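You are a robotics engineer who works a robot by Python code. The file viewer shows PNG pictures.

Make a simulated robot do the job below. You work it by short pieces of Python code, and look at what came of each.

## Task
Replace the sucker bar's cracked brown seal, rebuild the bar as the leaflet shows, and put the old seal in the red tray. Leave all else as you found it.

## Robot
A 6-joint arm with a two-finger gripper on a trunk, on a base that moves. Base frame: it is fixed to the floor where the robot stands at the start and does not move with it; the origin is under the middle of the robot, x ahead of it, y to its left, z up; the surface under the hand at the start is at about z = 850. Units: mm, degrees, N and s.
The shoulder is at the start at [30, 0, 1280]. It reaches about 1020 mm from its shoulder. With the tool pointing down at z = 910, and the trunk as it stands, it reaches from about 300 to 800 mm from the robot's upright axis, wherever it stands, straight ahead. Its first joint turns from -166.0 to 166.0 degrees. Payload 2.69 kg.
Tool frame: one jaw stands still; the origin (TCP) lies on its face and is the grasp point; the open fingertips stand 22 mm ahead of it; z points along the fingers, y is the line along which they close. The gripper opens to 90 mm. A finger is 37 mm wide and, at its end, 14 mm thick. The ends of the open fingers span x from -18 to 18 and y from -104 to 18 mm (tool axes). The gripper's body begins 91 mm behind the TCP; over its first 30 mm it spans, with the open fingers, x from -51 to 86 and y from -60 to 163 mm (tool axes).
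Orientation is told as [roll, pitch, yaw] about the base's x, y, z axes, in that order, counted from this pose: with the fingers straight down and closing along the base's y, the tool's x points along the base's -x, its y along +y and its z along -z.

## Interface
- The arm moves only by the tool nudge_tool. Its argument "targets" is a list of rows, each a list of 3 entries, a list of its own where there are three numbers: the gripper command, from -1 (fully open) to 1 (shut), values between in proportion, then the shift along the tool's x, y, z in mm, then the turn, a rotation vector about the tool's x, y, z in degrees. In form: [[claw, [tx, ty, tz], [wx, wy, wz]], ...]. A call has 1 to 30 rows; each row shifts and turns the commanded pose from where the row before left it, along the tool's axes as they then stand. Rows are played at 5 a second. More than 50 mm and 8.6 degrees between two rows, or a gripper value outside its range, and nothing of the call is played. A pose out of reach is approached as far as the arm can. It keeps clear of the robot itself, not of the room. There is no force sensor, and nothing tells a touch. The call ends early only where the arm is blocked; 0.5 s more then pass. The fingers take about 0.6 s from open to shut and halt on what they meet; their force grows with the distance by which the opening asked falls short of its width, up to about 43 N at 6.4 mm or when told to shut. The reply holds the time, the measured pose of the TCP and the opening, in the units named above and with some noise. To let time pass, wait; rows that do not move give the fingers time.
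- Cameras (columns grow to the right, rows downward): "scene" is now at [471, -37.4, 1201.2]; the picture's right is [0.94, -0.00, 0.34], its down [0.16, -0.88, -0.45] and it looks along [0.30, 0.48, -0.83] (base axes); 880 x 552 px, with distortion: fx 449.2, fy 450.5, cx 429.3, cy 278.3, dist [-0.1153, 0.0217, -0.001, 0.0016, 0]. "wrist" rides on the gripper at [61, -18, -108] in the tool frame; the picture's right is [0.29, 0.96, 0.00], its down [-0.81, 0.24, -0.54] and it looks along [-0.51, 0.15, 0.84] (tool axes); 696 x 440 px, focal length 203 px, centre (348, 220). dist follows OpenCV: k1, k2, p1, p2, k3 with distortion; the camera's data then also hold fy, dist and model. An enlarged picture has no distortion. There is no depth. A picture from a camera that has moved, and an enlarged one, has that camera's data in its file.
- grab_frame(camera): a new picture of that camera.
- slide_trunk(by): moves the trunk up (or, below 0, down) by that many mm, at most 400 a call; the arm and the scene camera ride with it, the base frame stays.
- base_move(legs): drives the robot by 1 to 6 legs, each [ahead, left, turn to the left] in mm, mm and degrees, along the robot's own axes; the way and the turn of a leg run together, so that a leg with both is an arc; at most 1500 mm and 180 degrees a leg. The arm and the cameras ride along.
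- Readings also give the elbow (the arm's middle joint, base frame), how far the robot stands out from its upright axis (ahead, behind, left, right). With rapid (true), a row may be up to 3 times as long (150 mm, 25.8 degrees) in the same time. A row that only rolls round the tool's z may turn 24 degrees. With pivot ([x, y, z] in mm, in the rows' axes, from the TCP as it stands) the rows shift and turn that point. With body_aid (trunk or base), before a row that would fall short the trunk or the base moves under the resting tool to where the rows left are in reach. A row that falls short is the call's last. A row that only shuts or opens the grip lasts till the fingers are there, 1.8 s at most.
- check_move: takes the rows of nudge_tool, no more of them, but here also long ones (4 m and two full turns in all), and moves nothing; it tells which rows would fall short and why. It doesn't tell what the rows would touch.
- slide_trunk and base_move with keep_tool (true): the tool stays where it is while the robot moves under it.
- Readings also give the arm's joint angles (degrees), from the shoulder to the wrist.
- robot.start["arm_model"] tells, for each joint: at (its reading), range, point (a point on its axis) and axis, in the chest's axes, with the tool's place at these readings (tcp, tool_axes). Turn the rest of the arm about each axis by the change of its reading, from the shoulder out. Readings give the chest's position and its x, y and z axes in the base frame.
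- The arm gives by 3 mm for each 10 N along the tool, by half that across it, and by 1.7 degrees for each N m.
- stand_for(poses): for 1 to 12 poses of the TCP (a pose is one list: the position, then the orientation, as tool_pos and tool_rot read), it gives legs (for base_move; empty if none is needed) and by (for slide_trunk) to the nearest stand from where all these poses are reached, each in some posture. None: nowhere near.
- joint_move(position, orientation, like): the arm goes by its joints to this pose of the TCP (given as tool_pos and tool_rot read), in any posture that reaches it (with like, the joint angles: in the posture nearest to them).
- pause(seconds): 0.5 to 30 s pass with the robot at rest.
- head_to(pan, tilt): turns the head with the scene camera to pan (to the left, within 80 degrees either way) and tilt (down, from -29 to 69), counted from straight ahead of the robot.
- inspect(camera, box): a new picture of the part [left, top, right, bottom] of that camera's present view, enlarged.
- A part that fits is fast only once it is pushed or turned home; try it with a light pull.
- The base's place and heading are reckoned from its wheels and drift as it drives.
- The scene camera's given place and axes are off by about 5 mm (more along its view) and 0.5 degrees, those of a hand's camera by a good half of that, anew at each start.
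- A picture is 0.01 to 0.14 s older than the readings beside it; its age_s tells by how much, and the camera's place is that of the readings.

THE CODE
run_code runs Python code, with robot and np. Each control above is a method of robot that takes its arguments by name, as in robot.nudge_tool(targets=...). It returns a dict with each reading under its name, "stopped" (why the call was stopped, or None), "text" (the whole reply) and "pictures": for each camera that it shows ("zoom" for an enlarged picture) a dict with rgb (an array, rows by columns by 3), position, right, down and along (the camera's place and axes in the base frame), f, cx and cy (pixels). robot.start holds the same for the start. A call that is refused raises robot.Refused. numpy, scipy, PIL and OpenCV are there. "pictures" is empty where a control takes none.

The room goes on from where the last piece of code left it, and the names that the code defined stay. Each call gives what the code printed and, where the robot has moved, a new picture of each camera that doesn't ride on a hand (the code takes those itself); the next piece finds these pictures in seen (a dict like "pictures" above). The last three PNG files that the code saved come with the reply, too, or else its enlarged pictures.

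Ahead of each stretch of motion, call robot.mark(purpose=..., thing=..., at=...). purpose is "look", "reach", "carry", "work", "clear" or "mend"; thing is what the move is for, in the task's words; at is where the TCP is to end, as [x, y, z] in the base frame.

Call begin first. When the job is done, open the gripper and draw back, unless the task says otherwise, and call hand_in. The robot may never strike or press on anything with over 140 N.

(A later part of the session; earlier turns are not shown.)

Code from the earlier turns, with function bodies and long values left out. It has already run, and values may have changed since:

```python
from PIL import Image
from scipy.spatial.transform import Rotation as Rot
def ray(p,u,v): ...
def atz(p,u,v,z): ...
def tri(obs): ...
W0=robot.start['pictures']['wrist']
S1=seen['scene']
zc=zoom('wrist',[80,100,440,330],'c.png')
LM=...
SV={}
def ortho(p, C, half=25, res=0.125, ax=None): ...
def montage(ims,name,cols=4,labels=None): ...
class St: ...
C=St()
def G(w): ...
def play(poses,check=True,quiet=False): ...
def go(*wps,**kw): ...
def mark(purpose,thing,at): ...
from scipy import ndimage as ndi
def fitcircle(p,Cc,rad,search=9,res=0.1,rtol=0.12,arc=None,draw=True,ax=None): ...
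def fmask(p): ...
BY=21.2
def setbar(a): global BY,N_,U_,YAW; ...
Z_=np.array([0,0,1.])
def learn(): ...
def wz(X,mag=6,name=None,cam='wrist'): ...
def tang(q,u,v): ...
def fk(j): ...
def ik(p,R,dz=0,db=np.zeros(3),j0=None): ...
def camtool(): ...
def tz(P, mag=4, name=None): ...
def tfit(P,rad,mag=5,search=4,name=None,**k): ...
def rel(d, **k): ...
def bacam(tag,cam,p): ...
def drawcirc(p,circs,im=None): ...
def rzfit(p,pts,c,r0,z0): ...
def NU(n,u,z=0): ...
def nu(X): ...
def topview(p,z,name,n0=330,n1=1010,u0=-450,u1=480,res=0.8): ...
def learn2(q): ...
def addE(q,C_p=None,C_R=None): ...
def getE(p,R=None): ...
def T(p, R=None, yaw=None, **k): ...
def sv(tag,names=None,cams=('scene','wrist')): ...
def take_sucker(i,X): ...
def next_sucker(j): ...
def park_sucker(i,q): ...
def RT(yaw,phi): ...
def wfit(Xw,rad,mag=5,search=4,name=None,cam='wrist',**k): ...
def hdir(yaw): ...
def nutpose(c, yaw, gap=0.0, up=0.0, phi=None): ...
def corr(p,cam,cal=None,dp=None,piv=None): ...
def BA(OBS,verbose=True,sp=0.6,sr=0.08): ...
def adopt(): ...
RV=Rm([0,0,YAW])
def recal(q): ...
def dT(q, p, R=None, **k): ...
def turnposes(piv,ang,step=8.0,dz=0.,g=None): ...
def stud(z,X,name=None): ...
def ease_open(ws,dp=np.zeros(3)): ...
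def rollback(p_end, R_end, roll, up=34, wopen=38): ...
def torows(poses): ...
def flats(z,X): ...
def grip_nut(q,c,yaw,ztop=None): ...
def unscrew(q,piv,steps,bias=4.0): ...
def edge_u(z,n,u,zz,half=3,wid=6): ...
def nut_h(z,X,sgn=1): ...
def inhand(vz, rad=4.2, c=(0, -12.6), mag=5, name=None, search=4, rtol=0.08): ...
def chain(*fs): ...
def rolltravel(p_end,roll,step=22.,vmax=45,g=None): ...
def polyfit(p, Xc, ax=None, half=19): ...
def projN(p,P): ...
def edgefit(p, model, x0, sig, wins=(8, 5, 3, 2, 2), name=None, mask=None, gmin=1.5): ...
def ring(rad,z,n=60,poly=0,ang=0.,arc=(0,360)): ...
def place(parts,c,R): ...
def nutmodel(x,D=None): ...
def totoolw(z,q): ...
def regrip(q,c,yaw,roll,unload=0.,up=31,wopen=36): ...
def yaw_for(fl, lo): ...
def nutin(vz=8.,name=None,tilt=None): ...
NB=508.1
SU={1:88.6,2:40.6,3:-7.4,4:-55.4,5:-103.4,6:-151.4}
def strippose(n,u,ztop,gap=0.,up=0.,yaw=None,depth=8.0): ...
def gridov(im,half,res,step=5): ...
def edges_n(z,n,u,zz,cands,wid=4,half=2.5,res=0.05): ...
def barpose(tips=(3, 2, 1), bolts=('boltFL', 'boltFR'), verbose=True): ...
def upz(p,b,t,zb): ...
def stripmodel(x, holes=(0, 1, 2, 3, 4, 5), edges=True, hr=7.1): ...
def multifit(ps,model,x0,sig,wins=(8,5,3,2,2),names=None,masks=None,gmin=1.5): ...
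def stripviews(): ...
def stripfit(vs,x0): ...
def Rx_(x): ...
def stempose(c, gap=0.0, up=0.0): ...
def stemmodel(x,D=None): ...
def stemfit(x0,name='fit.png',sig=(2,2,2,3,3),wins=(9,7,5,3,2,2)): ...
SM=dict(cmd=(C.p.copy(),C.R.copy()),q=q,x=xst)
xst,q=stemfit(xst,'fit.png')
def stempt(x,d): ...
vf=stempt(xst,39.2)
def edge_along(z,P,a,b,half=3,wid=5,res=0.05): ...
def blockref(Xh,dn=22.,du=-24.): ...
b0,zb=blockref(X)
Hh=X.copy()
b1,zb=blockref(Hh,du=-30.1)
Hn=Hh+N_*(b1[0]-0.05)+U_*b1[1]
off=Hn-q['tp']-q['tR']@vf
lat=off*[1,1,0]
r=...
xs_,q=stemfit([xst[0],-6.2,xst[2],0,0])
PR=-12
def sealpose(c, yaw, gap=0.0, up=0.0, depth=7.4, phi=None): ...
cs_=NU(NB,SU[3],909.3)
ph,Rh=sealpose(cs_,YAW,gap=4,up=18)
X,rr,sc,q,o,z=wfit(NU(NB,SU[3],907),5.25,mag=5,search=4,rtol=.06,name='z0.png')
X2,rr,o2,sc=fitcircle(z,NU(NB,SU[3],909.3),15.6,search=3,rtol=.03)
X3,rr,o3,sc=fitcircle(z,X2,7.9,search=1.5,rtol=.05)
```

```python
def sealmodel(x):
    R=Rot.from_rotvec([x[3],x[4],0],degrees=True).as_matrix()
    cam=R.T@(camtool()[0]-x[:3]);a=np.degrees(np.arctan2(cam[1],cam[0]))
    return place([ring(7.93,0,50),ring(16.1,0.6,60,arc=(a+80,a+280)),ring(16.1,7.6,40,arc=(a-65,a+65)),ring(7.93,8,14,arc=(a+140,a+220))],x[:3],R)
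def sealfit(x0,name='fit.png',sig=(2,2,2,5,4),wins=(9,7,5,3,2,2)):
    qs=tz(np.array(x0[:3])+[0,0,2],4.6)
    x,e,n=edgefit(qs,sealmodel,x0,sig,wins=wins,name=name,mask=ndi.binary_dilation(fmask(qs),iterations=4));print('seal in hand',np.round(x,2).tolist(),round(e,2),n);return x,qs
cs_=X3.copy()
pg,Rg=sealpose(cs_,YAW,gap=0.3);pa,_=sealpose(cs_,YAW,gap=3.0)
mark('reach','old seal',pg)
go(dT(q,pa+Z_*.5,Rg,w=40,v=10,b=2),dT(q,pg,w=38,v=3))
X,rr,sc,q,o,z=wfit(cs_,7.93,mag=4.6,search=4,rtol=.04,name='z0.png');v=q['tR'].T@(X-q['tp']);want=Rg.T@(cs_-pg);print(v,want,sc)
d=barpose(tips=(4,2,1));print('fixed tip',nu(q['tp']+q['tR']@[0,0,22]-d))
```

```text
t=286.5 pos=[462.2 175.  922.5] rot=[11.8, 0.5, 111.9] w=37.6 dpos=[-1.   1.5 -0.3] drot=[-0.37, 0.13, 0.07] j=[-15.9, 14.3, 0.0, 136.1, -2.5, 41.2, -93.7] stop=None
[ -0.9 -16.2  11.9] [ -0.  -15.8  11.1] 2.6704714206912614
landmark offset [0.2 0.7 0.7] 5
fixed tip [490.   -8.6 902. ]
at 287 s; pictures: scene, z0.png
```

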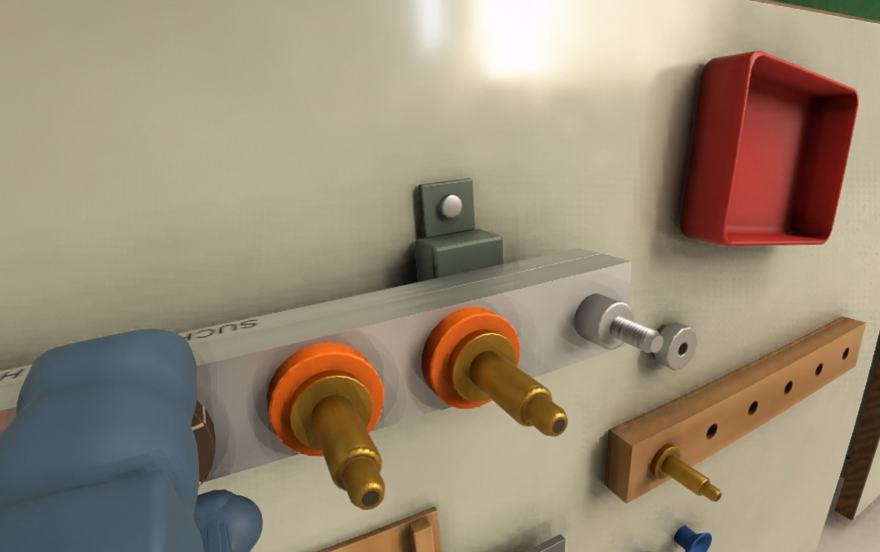

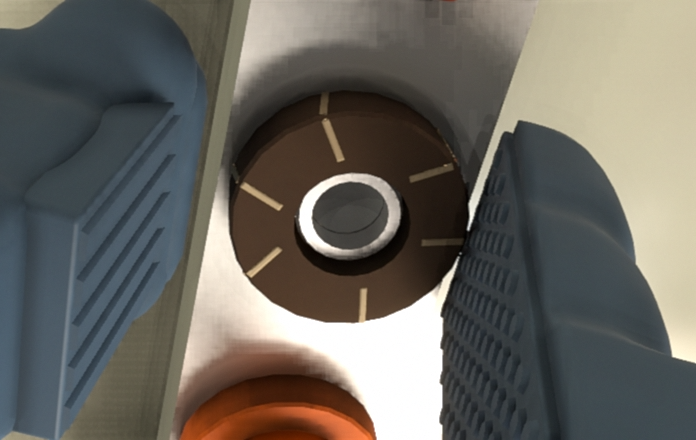

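```python
sh=N_*1.2-Z_*0.3
play([(C.p+sh,C.R,G(33)),(C.p+sh,C.R,G(28)),(C.p+sh,C.R,1.0),(C.p+sh,C.R,1.0)],check=False)
xo,q=sealfit([-0.9,-15,11.3,12,0],'fit2.png')
OS=dict(cmd=(C.p.copy(),C.R.copy()),q=q,x=xo)
mark('work','old seal',q['tp']+Z_*25)
go(dict(p=C.p+Z_*9,v=4,b=1),dict(p=C.p+Z_*26,v=10))
xo2,q=sealfit(xo);addE(q)
```

```text
t=287.8 pos=[464.9 176.  923.4] rot=[11.9, 0.3, 111.9] w=31.2 dpos=[0.5 2.1 0.9] drot=[-0.22, 0.3, 0.07] j=[-15.7, 14.5, 0.0, 135.9, -2.3, 41.4, -94.1] stop=None
seal in hand [0.17, -15.36, 9.65, 12.53, -0.54] 0.37 133
t=289.3 pos=[465.1 174.9 948.4] rot=[12.0, 0.2, 111.9] w=31.2 dpos=[ 0.7  1.  -0.1] drot=[-0.16, 0.43, 0.07] j=[-15.7, 11.2, 0.0, 134.7, -2.1, 45.9, -94.4] stop=None
seal in hand [0.05, -15.36, 9.93, 12.52, -1.75] 0.48 143
at 289 s; pictures: scene, fit2.png, fit.png
```

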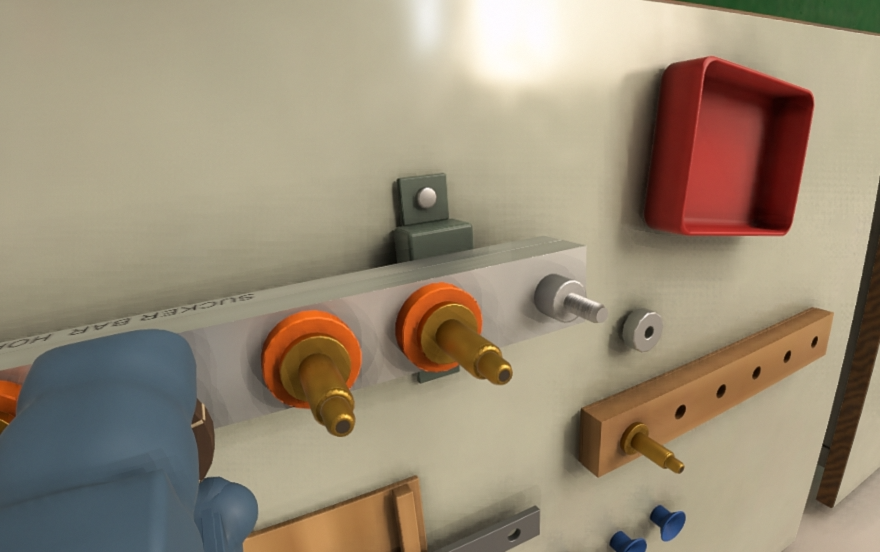

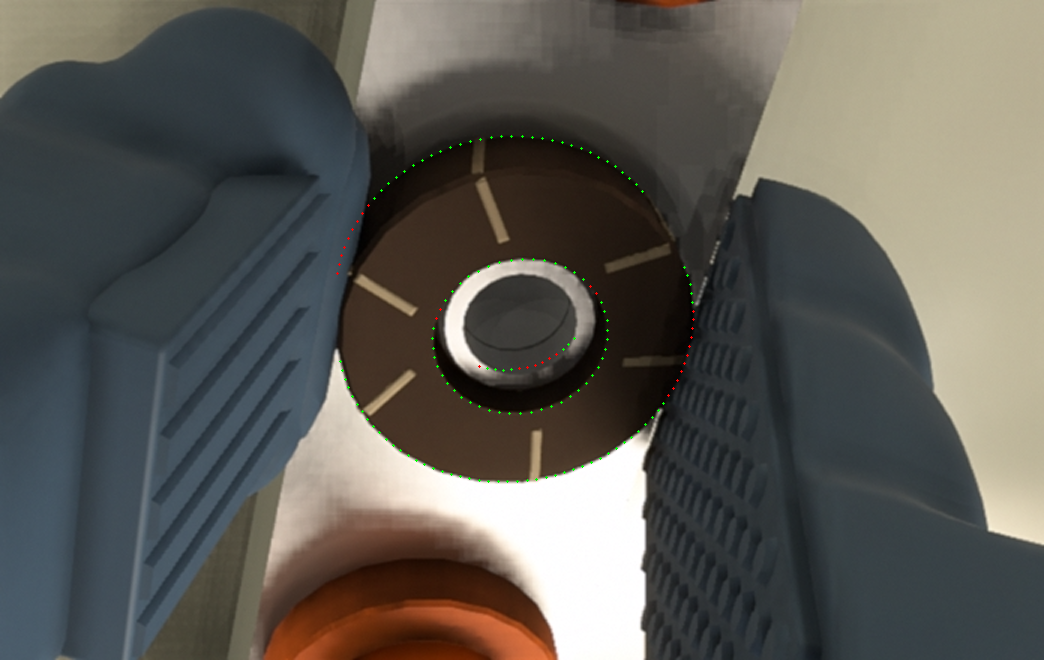

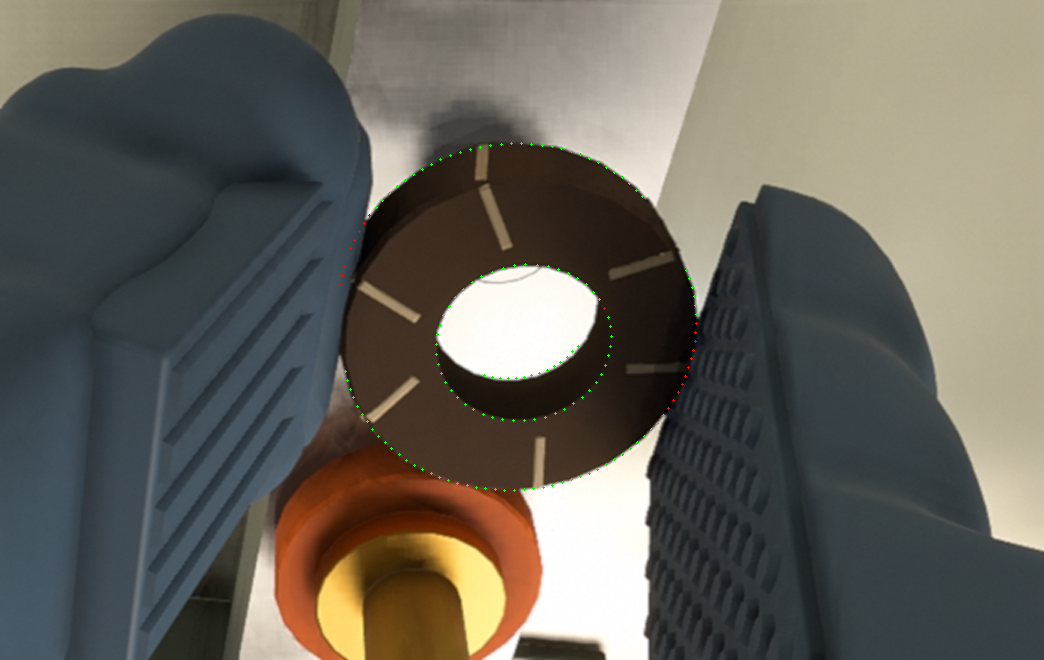

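```python
SA=corr(SV[('A','scene')]['full'],'scene');SK=corr(SV[('K','scene')]['full'],'scene')
TR=[]
for a,b in[((269,102),(694,56)),((336,76),(652,210)),((351,143),(502,209)),((271,171),(545,12))]:
    X,e=tri([(SA,*a),(SK,*b)]);TR.append(X);print('tray',nu(X),np.round(e,1))
S1c=corr(S1,'scene');zcc=corr(zc,'wrist')
def vplane(p,a):
    o,d=ray(p,*a);return o[:2],d[:2]/np.linalg.norm(d[:2])
for p,pts in[(S1c,[(417,480),(545,551)]),(zcc,[(228,245),(165,298)])]:
    for a in pts: o,d=vplane(p,a);print(o,np.round(d,3).tolist())
o1,d1=vplane(S1c,(480,515));o2,d2=vplane(zcc,(196,272));t=np.linalg.solve(np.c_[d1,-d2],o2-o1);print('corner',nu(np.r_[o1+d1*t[0],0]))
print('side wall foot',nu(atz(corr(W0,'wrist'),55,0,0)),nu(atz(corr(W0,'wrist'),128,122,0)))
w=robot.grab_frame(camera='wrist')['pictures']['wrist'];Image.fromarray(w['rgb']).save('w.png')
Image.fromarray(SV[('M','scene')]['full']['rgb']).save('a.png');Image.fromarray(SV[('M','wrist')]['full']['rgb']).save('b.png')
```

```text
tray [425.4 393.9 879.4] [1.4 1.4]
tray [521.  377.6 880. ] [1.2 1.2]
tray [505.6 262.2 868.2] [2.5 2.5]
tray [404.3 282.2 869. ] [1.9 1.9]
[506.4 -93.4] [0.729, -0.684]
[506.4 -93.4] [0.731, -0.682]
[ 388.8 -215.1] [0.812, -0.584]
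[ 388.8 -215.1] [0.808, -0.589]
corner [ 1015.1 -1499.      0. ]
side wall foot [ -143.  -1521.6     0. ] [  318. -1526.     0.]
at 289 s; pictures: w.png, a.png, b.png
```

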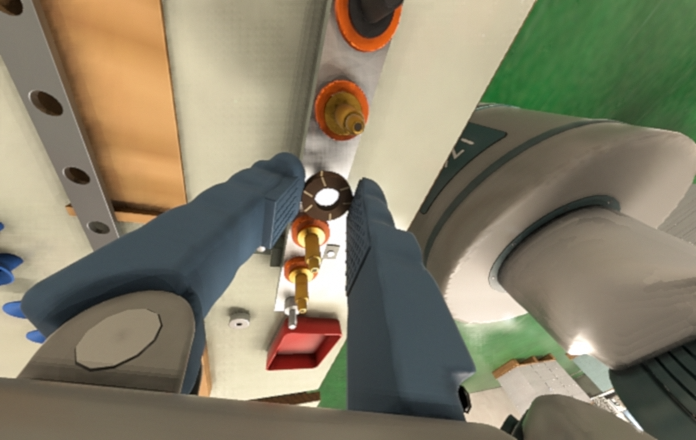

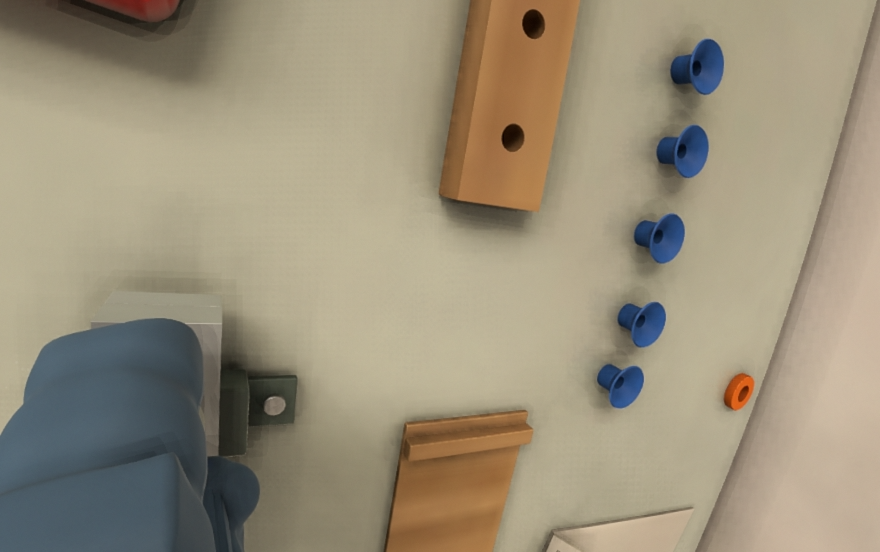

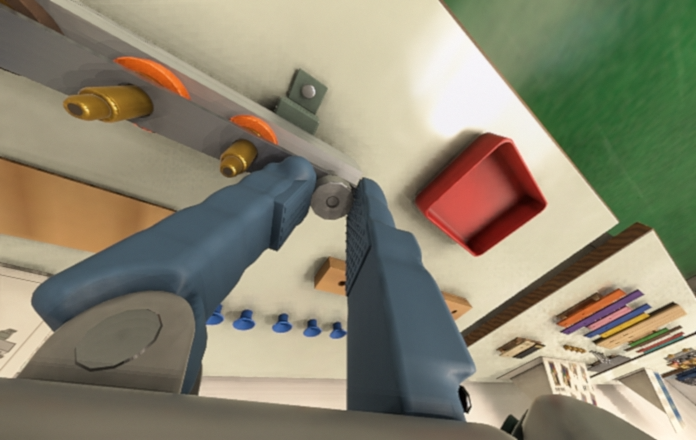

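```python
Rt=RT(12.7,PR);ct=NU(465,329,866)+hdir(12.7)*7
pp=ct-Rt@xo2[:3]
mark('carry','old seal',pp)
go(dict(p=C.p+Z_*38,v=25,b=22),T(NU(490,150,1000),R=RT(65,PR),b=40),T(pp+Z_*75-U_*8,R=RT(16,PR),b=35),T(pp+Z_*22,R=Rt,v=15))
q=tz([0,-15,25],1.5,'z0.png');addE(q)
zt=wz(NU(465,329,880),1.3,'z1.png')
Image.fromarray(gridov(ortho(zt,NU(465,329,880),(75,80),.25,ax=(N_,U_)),(75,80),.25,10)).save('m1.png')
print(nu(q['tp']+q['tR']@xo2[:3]))
```

```text
t=293.4 pos=[306.7 496.8 904. ] rot=[11.9, 0.2, 12.5] w=31.2 dpos=[-0.7  1.6  3.3] drot=[-0.18, 0.37, -0.18] j=[-66.0, 19.6, 0.0, 132.2, 21.2, 19.9, 34.3] stop=None
[466.6 336.9 891.3]
at 293 s; pictures: scene, z0.png, z1.png, m1.png
```

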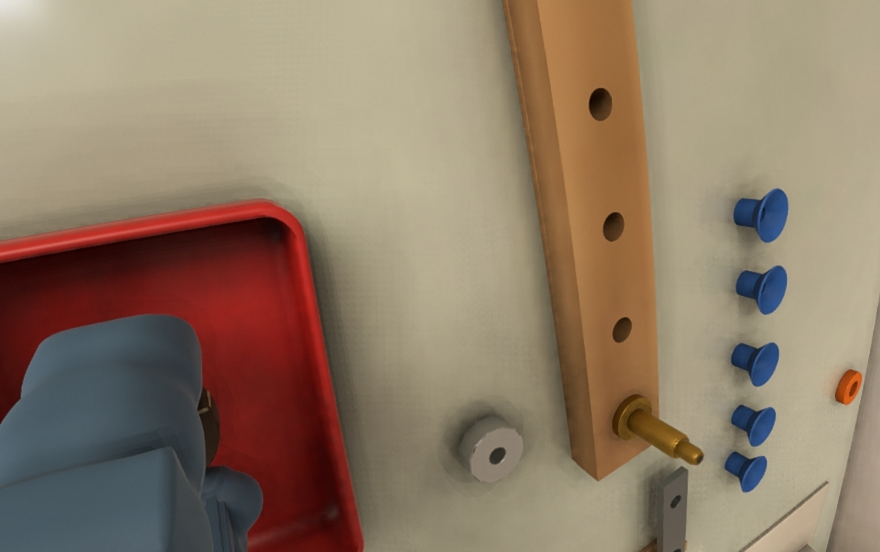

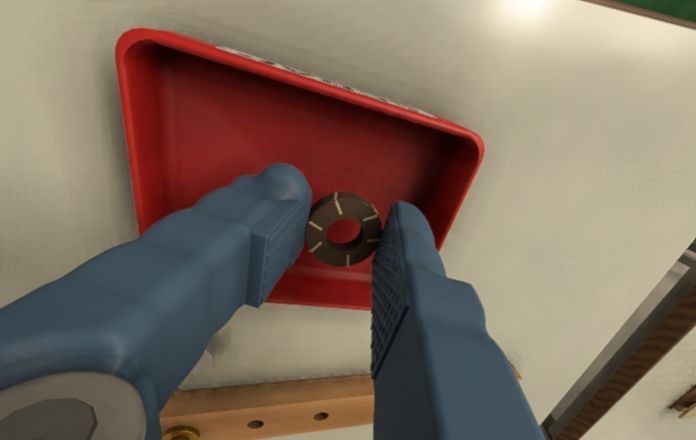

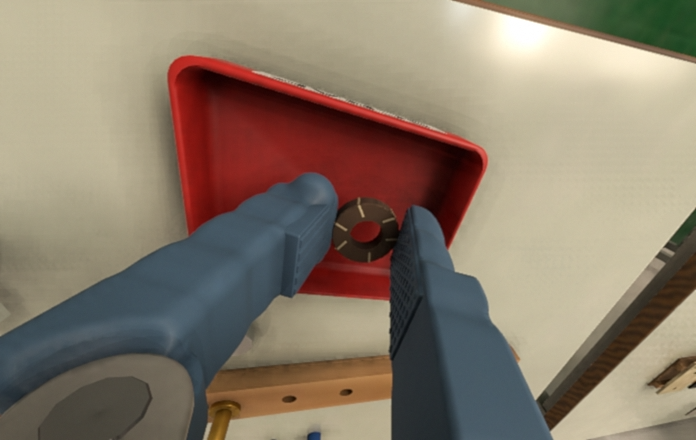

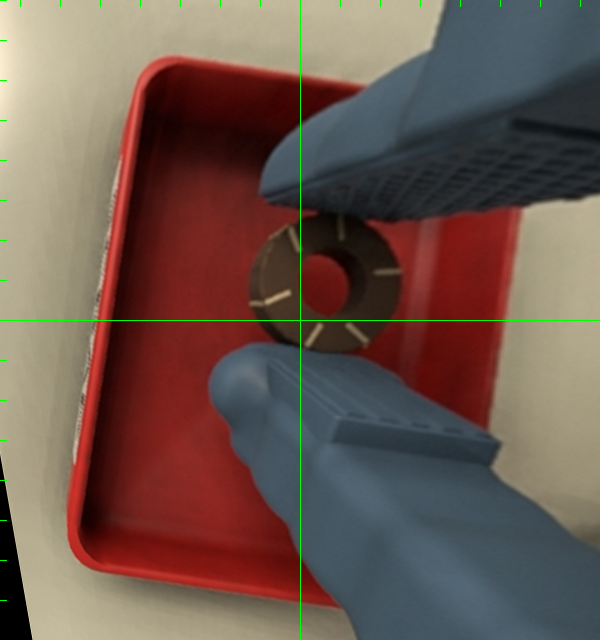

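```python
go(dict(p=C.p-Z_*27,v=9),quiet=True)
mark('clear','old seal',q['tp']+Z_*60)
ease_open([27,31,35,39])
q=tz([0,-15,15],2.5,'z0.png')
zl=wz(NU(412,335,866),3,'lab.png')
sp=LM['seal'].copy();sp[2]=858.6
ph,Rh=sealpose(sp-N_*3,BY,gap=5,up=22)
mark('reach','new seal',sealpose(sp,BY)[0])
h=hdir(12.7)
go(dict(p=C.p+h*3+Z_*5,v=8,b=2),dict(p=C.p+h*3+Z_*70,b=30),T(NU(600,270,985),R=RT(17,PR),w=43,b=60),T(NU(800,160,965),R=RT(BY,PR)))
C.last=robot.head_to(pan=25,tilt=28)
q=tz([0,-15,25],1,'z1.png');addE(q)
X,rr,sc,q,o,z=wfit(sp,7.93,mag=6,search=8,rtol=.05,name='z2.png');print('spare',nu(X),rr,sc)
print(C.last['stands out'])
```

```text
t=299.3 pos=[686.5 443.5 962.9] rot=[12.1, 0.0, 21.9] w=42.3 dpos=[ 1.4  1.7 -1.4] drot=[0.0, 0.24, 0.23] j=[-28.9, 38.5, 0.0, 85.2, 14.5, 55.4, -0.9] stop=None
spare [938.7  80.9 858.6] 7.892806512469031 1.432393684643634
[633.0, 270.0, 432.0, 270.0]
at 301 s; pictures: scene, lab.png, z1.png, z2.png
```

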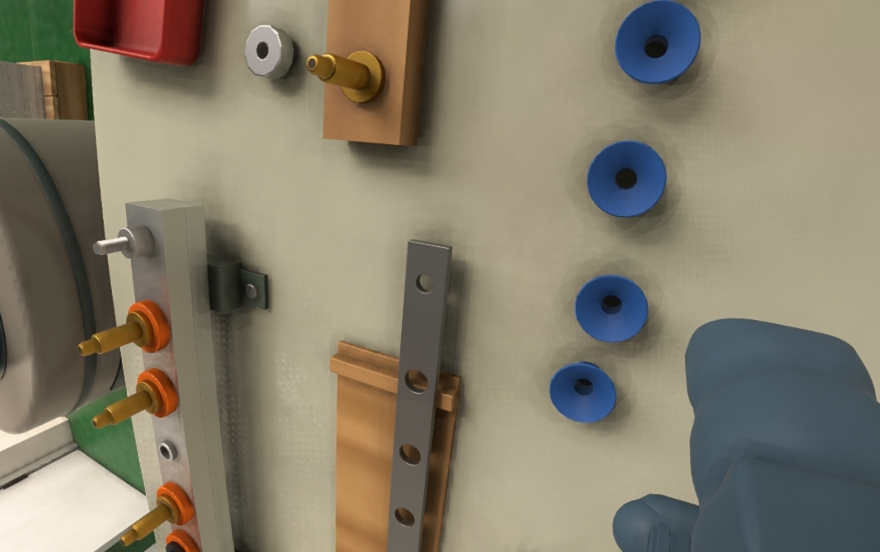

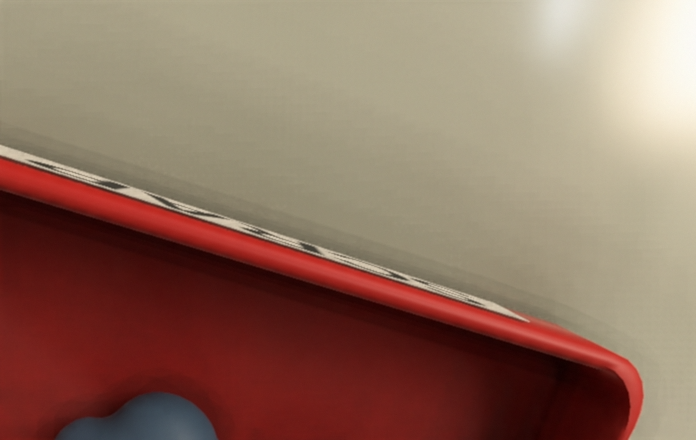

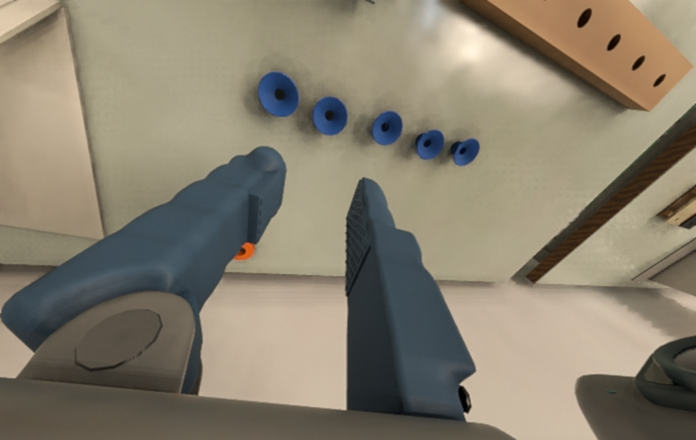

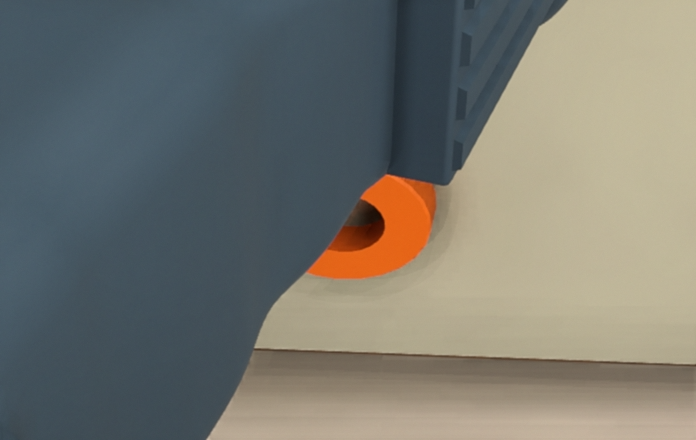

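```python
sp=NU(938.7,81.5,858.6)
ph,Rh=sealpose(sp-N_*3,BY,gap=5,up=22)
go(T(ph+Z_*28-N_*25+U_*12,R=Rh,b=25,v=35),T(ph,v=15))
X,rr,sc,q,o,z=wfit(sp,7.93,mag=5,search=8,rtol=.04,name='z0.png');print('spare',nu(X),rr,sc,nu(q['tp']-ph));addE(q)
X2,rr,o,sc=fitcircle(z,X,16.0,search=1.5,rtol=.03);print(nu(X2),rr,sc)
print(C.last['text'])
```

```text
t=302.9 pos=[833.7 437.8 893.6] rot=[12.0, 0.2, 21.5] w=42.3 dpos=[ 0.7  2.4 -1.2] drot=[-0.17, 0.35, -0.02] j=[-22.9, 63.7, 0.0, 46.8, 12.8, 69.5, -2.7] stop=None
spare [939.   80.6 858.6] 7.994570768181659 2.7571142422005654 [-0.2 -1.3 -0.2]
[938.7  80.4 858.6] 16.521339013723065 2.7394676787578547
time_s: 302.9
tool_pos: [833.7, 437.8, 893.6]
tool_rot: [12.0, 0.2, 21.5]
gripper_width: 42.3
joint angles: [-22.9, 63.7, 0.0, 46.8, 12.8, 69.5, -2.7]
elbow: [509.9, 247.5, 1224.6]
joints allow a turn about the tool's z of: [170.0, -170.0]
trunk travel left (down, up): [-149.0, 391.0]
robot x, y, heading: [132.1, 95.0, 0.2]
stands out: [775.0, 270.0, 424.0, 270.0]
chest position: [137.1, 96.6, 1079.5]
chest axes: [[1.0, 0.0052, -0.004], [-0.0052, 1.0, -0.0016], [0.004, 0.0016, 1.0]]
head pan, tilt: [24.9, 27.9]
at 303 s; pictures: scene, z0.png
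```

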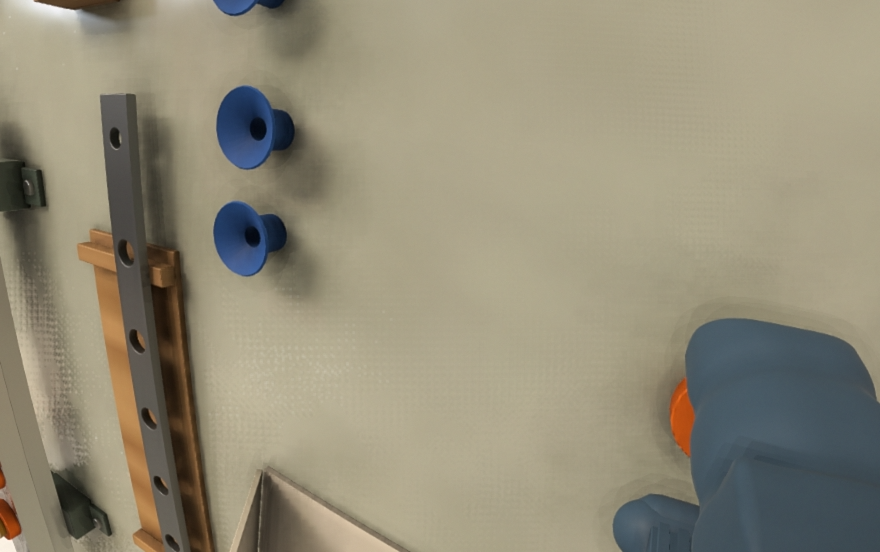

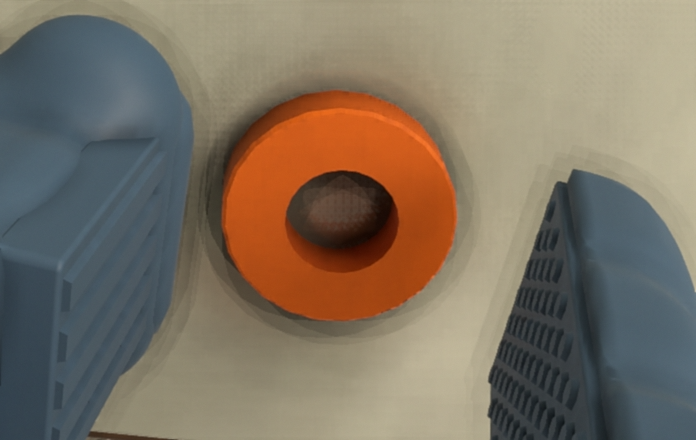

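```python
sp=X.copy()
pg,Rg=sealpose(sp,BY,gap=0.3,depth=7.0);pa,_=sealpose(sp,BY,gap=2.8,depth=6.0)
mark('reach','new seal',pg)
go(dT(q,pa,Rg,w=37.5,v=9,b=1.5),dT(q,pg,w=34.5,v=3))
X,rr,sc,q,o,z=wfit(sp,7.93,mag=4.6,search=4,rtol=.04,name='z0.png');v=q['tR'].T@(X-q['tp']);want=Rg.T@(sp-pg);print(v,want,rr,sc,q['tp']-C.p)
xn,q=sealfit([*v,12,0])
```

```text
t=304.0 pos=[836.3 434.6 876.4] rot=[11.6, -0.2, 21.4] w=33.7 dpos=[-1.6  2.1  3. ] drot=[-0.46, -0.03, -0.32] j=[-22.7, 65.5, 0.0, 46.0, 12.6, 68.3, -3.1] stop=None
[ -0.1 -16.9  14.1] [ -0.  -15.8  11.5] 7.924968574160741 2.604417836976298 [-0.2  1.1  2.5]
seal in hand [0.85, -16.88, 12.13, 11.71, -0.24] 0.4 160
at 304 s; pictures: scene, z0.png, fit.png
```

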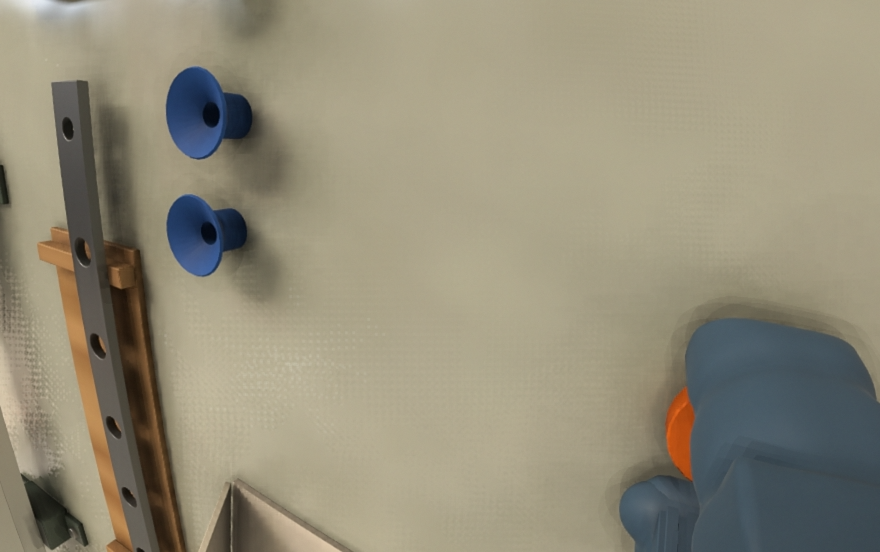

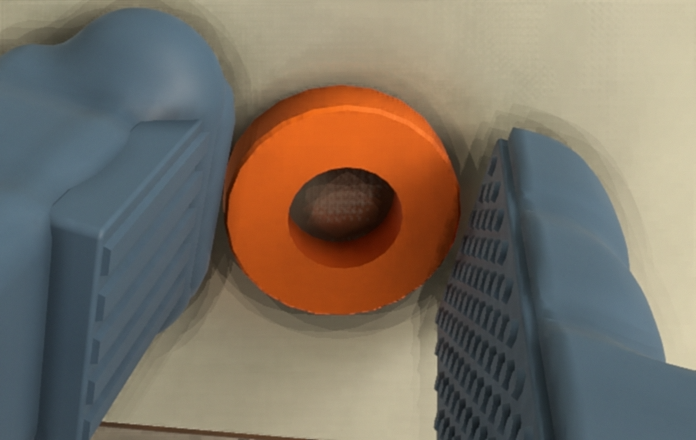

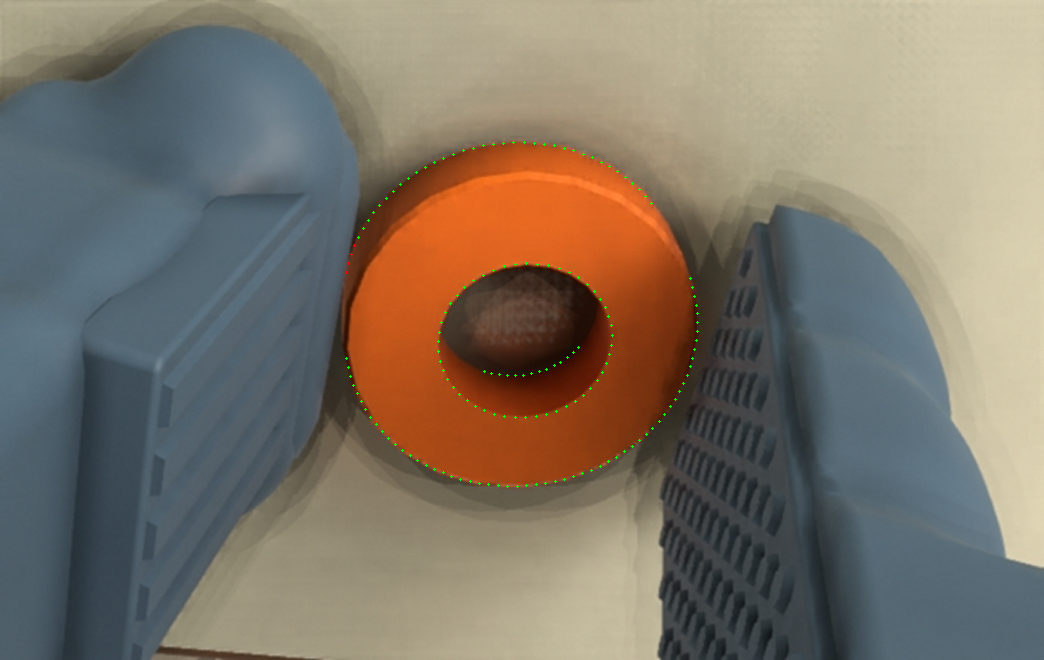

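```python
pv=C.p+C.R@[0,-40,12];D=C.R@Rot.from_euler('x',3,degrees=True).as_matrix()@C.R.T
p1=pv+D@(C.p-pv)+Z_*1.6-hdir(BY)*1.0;R1=D@C.R
play([(p1,R1,C.g),(p1,R1,G(30)),(p1,R1,G(26)),(p1,R1,1.0),(p1,R1,1.0)],check=False)
xn,q=sealfit([0.8,-15.4,11,9,0],'fit2.png')
mark('carry','new seal',sealpose(NU(NB,SU[3],909.3),YAW)[0])
go(dict(p=C.p+Z_*18,v=8))
xn,q=sealfit(xn);addE(q)
```

```text
t=305.2 pos=[837.6 433.5 874.9] rot=[9.1, -0.2, 21.5] w=30.9 dpos=[-0.3  1.   1.9] drot=[0.0, 0.16, -0.22] j=[-23.5, 65.8, 0.0, 45.3, 9.7, 68.5, -1.3] stop=None
seal in hand [1.58, -15.43, 10.72, 9.57, -0.23] 0.48 155
t=306.9 pos=[839.1 435.  890. ] rot=[9.0, 0.1, 21.5] w=30.9 dpos=[ 1.2  2.5 -1. ] drot=[-0.2, 0.4, -0.22] j=[-23.5, 64.7, 0.0, 44.9, 9.5, 70.1, -1.0] stop=None
seal in hand [1.58, -15.44, 10.75, 9.73, -0.12] 0.27 153
at 307 s; pictures: scene, fit2.png, fit.png
```

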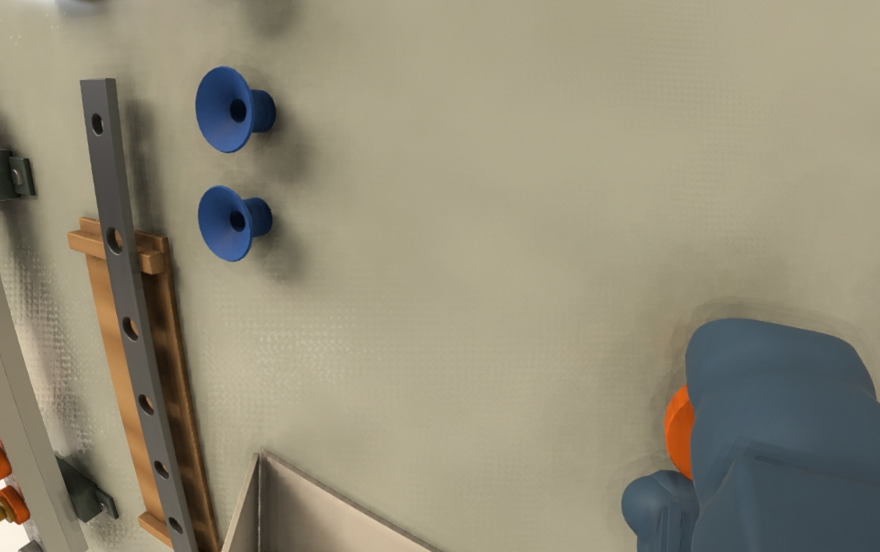

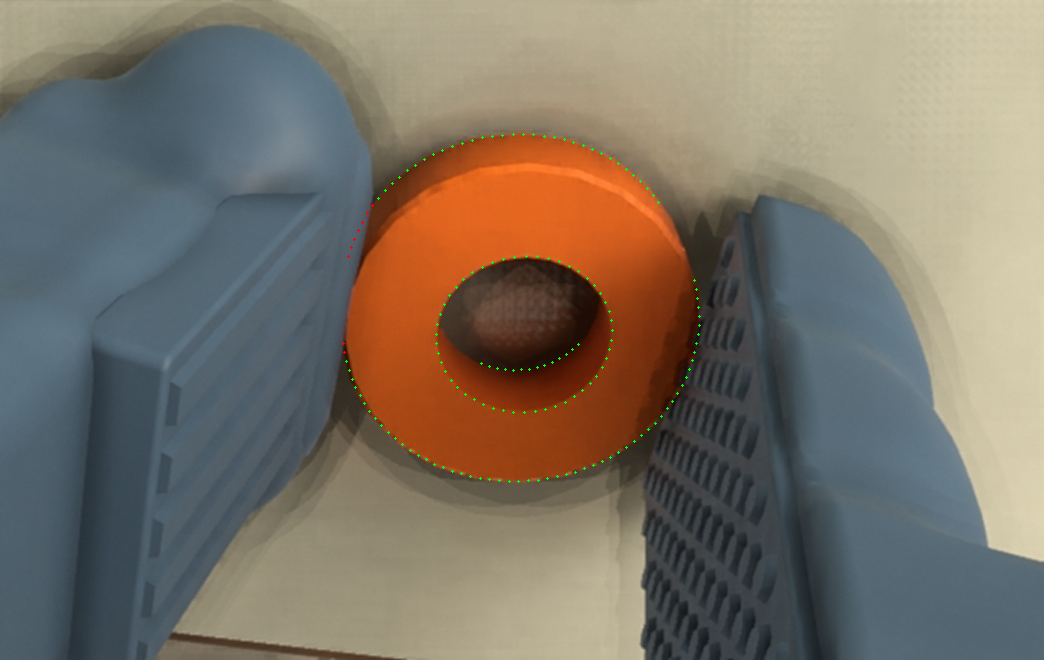

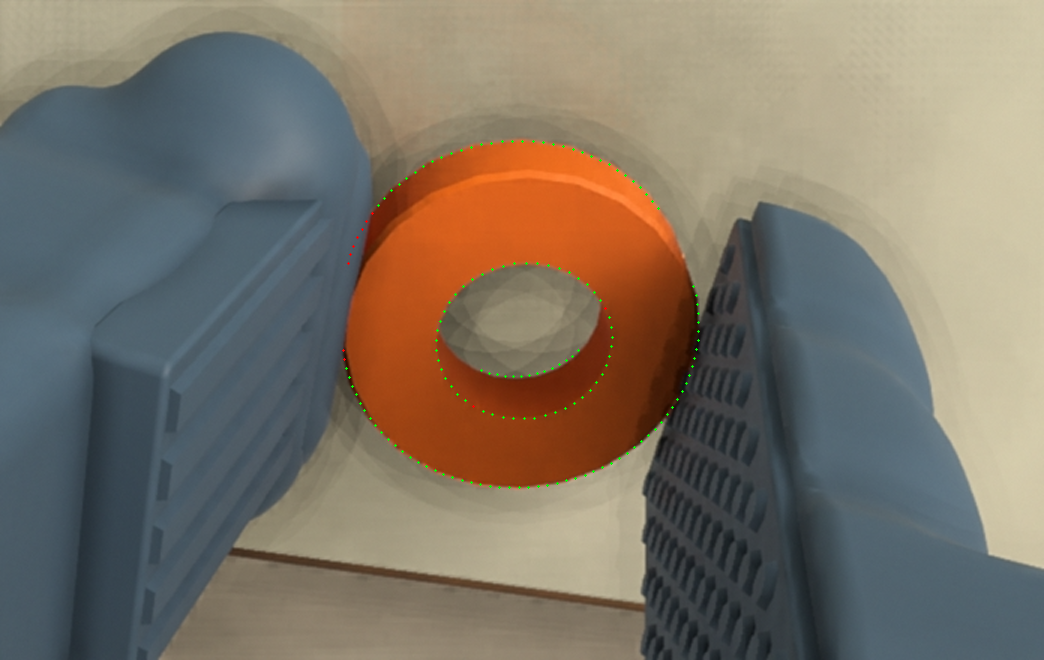

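```python
vn=xn[:3]+np.array([-0.85,0.05,1.7])
Rs=RT(YAW,-9.5);cs_=NU(NB,SU[3],909.3);ps_=cs_-Rs@vn
go(dict(p=C.p+Z_*45-N_*25+U_*18,b=30,v=35),T(NU(790,150,985),R=RT(38,-9.5),b=60),T(NU(580,50,1005),R=RT(96,-9.5),b=50),T(ps_+Z_*56,R=Rs,v=25))
d=barpose(tips=(4,2,1,6),bolts=('boltFL','boltFR','boltNL','boltNR','plug'))
X,rr,sc,q,o,z=wfit(NU(NB,SU[3],906)+d,5.25,mag=6,search=3,rtol=.06,name='z0.png');print('collar',nu(X-d),rr,sc);addE(q)
Hq=tz([0,-15,30],1.2,'z1.png')
```

```text
t=310.8 pos=[462.6 176.  979.7] rot=[9.6, 0.3, 111.6] w=30.9 dpos=[-0.3  1.  -0.1] drot=[-0.32, 0.23, -0.03] j=[-15.7, 5.7, 0.0, 134.8, -1.6, 48.9, -94.4] stop=None
landmark offset [0.8 0.9 0.5] 3
collar [507.8  -7.1 906. ] 5.275253873034292 2.0917441203912825
at 311 s; pictures: scene, z0.png, z1.png
```

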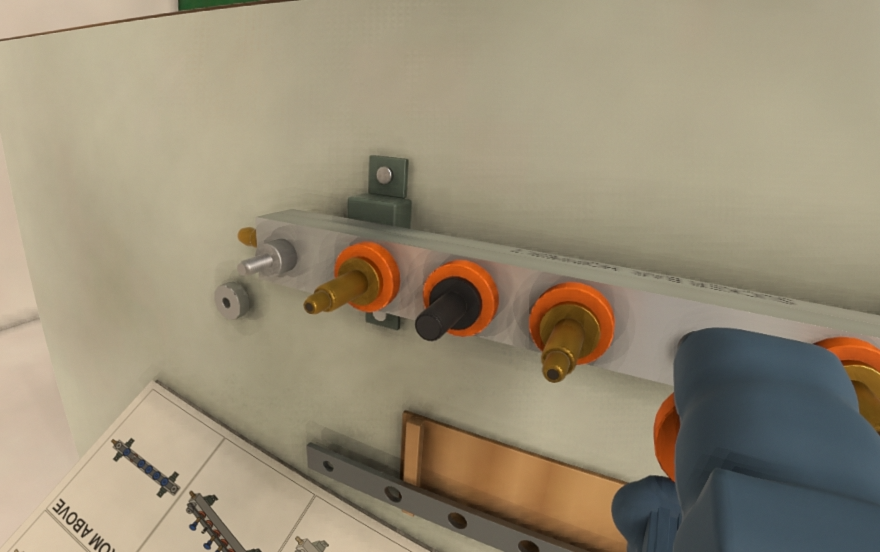

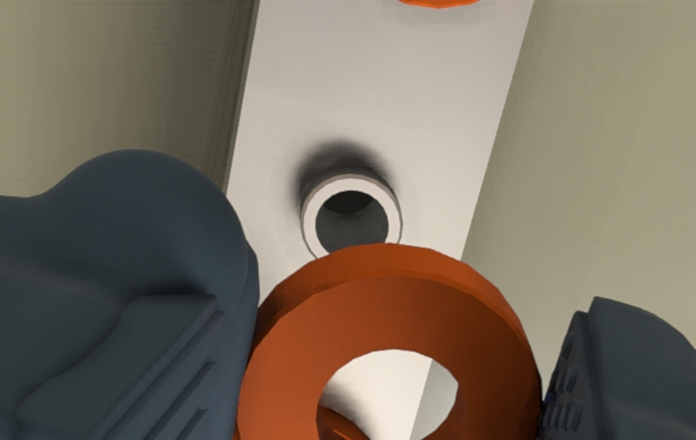

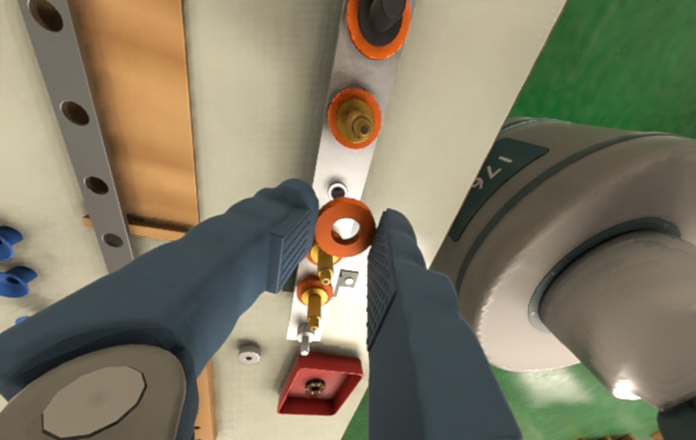

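```python
z4=wz(NU(NB,SU[4],908.7)+d,6);X4,r4,o,sc=fitcircle(z4,NU(NB,SU[4],908.7)+d,16.3,search=2,rtol=.03);print('neighbour',nu(X4-d),r4,sc)
def sealmodel(x,ro=None):
    ro=RO if ro is None else ro
    R=Rot.from_rotvec([x[3],x[4],0],degrees=True).as_matrix()
    cam=R.T@(camtool()[0]-x[:3]);a=np.degrees(np.arctan2(cam[1],cam[0]))
    return place([ring(7.93,0,50),ring(ro,0.6,60,arc=(a+80,a+280)),ring(ro,7.6,40,arc=(a-65,a+65)),ring(7.93,8,14,arc=(a+140,a+220))],x[:3],R)
RO=16.35
xn,q=sealfit([*vn,9.5,0]);print('vn',vn)
cc=X.copy()
mark('carry','new seal',ps_)
vv=(xn[:3]+vn)/2
top=cc+Z_*(8+3.5+0.6)
go(dT(q,top-q['tR']@vv+Z_*12,v=16,b=4),dT(q,top-q['tR']@vv,v=6))
d=barpose(tips=(4,2,1),bolts=('boltFL','boltFR','plug'))
xn,q=sealfit(xn);sc_=q['tp']+q['tR']@vv-d;print('seal top centre',nu(sc_))
zq=tz(vv+[0,0,5],6,'z0.png')
```

```text
neighbour [507.8 -55.  908.7] 16.34150935492084 2.8241830977958164
seal in hand [0.77, -15.42, 12.64, 9.29, -1.08] 0.26 152
vn [  0.7 -15.4  12.5]
t=312.8 pos=[461.9 176.5 932.9] rot=[9.5, 0.2, 111.6] w=30.9 dpos=[-1.5  1.1 -0.2] drot=[-0.19, 0.17, -0.03] j=[-15.9, 11.6, 0.0, 137.3, -1.6, 40.5, -94.1] stop=None
landmark offset [-0.1  0.7 -0.6] 5
seal in hand [0.81, -15.43, 12.44, 9.61, -0.63] 0.28 155
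seal top centre [507.1  -6.6 919. ]
at 313 s; pictures: scene, fit.png, z0.png
```

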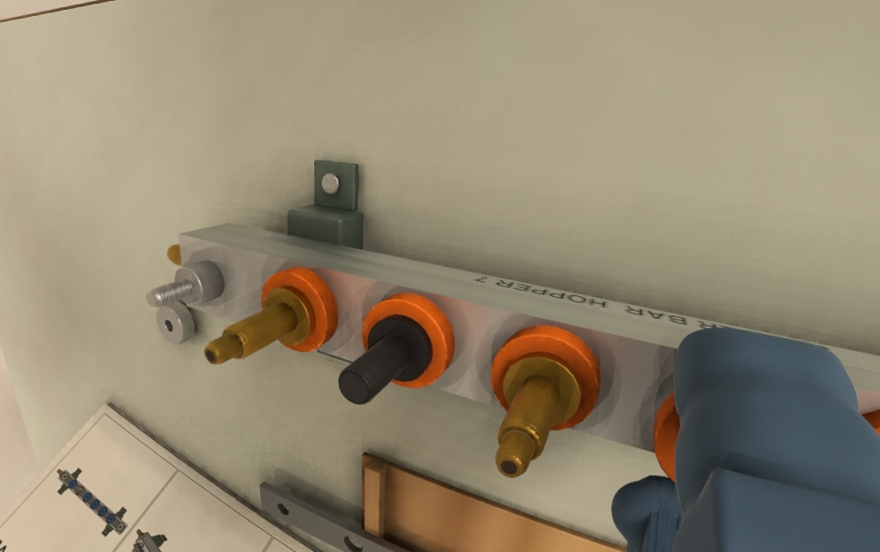

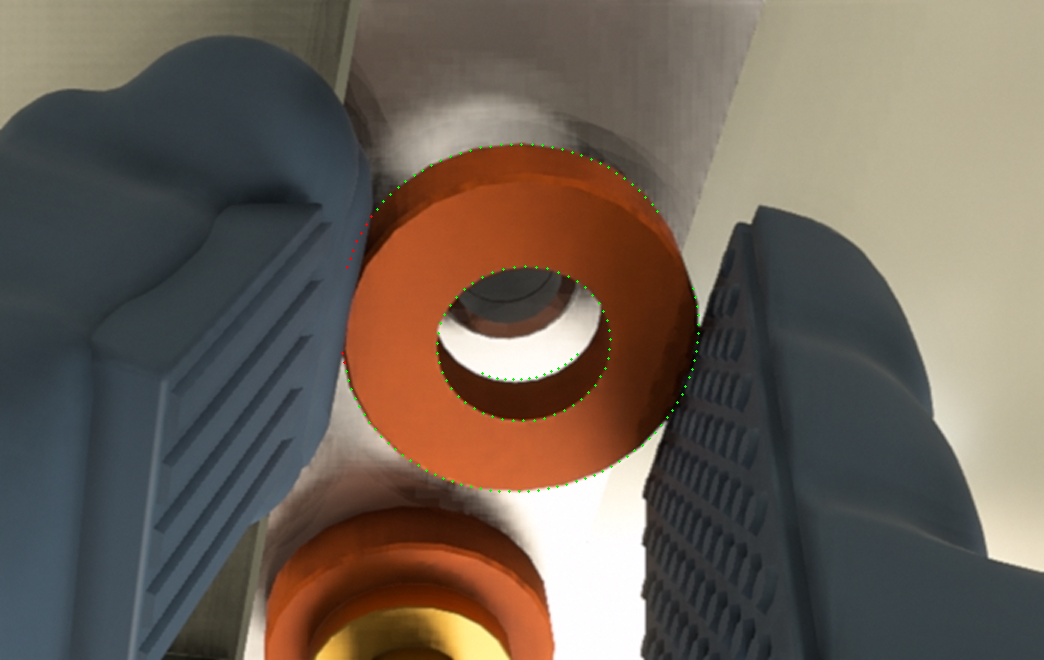

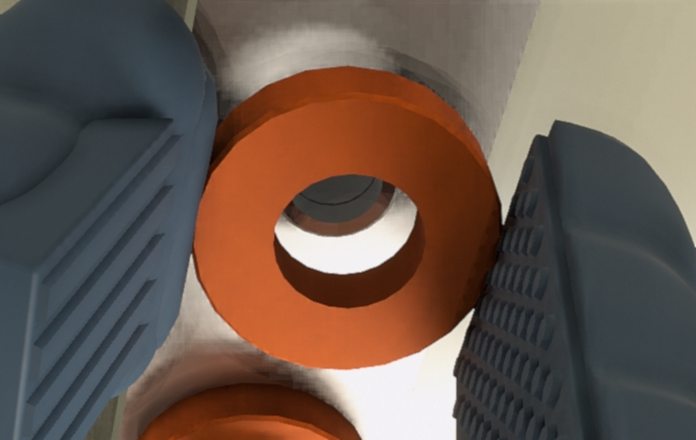

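```python
z=wz(NU(NB,SU[3],906.6)+d,6)
Xc,rr,o,sc=fitcircle(z,NU(NB,SU[3],906.6)+d,7.0,search=1.8,rtol=.01,arc=(BY+35,BY+145));print('collar',nu(Xc-d),rr,sc)
tgt=(NU(507.9,-7.3,0)+(Xc-d)*[1,1,0])/2 if sc>2.4 else NU(507.9,-7.3,0)
lat=(tgt-sc_)*[1,1,0];print(nu(lat))
r=go(dict(p=C.p+lat-Z_*2,v=2.5,b=.5),dict(p=C.p+lat-Z_*7,v=2.5))
d=barpose(tips=(4,2,1),bolts=('boltFL','boltFR','plug'))
xn,q=sealfit(xn);sc_=q['tp']+q['tR']@xn[:3]-d;print('seal top centre',nu(sc_),'lag',q['tp']-d-C.p)
```

```text
collar [508.1  -7.9 906.6] 7.249468686231772 2.6225426756301107
[ 0.9 -1.  -0. ]
t=313.6 pos=[464.2 176.4 928.3] rot=[9.5, 0.2, 111.7] w=30.9 dpos=[-0.5  1.6  2.2] drot=[-0.19, 0.17, 0.07] j=[-15.5, 12.6, 0.0, 137.0, -1.6, 39.7, -94.4] stop=None
landmark offset [ 0.5  0.5 -1.3] 5
seal in hand [0.92, -15.42, 12.19, 9.8, 0.06] 0.25 148
seal top centre [509.4  -8.8 914.6] lag [-0.7  1.2  3.1]
at 314 s; pictures: scene, fit.png
```

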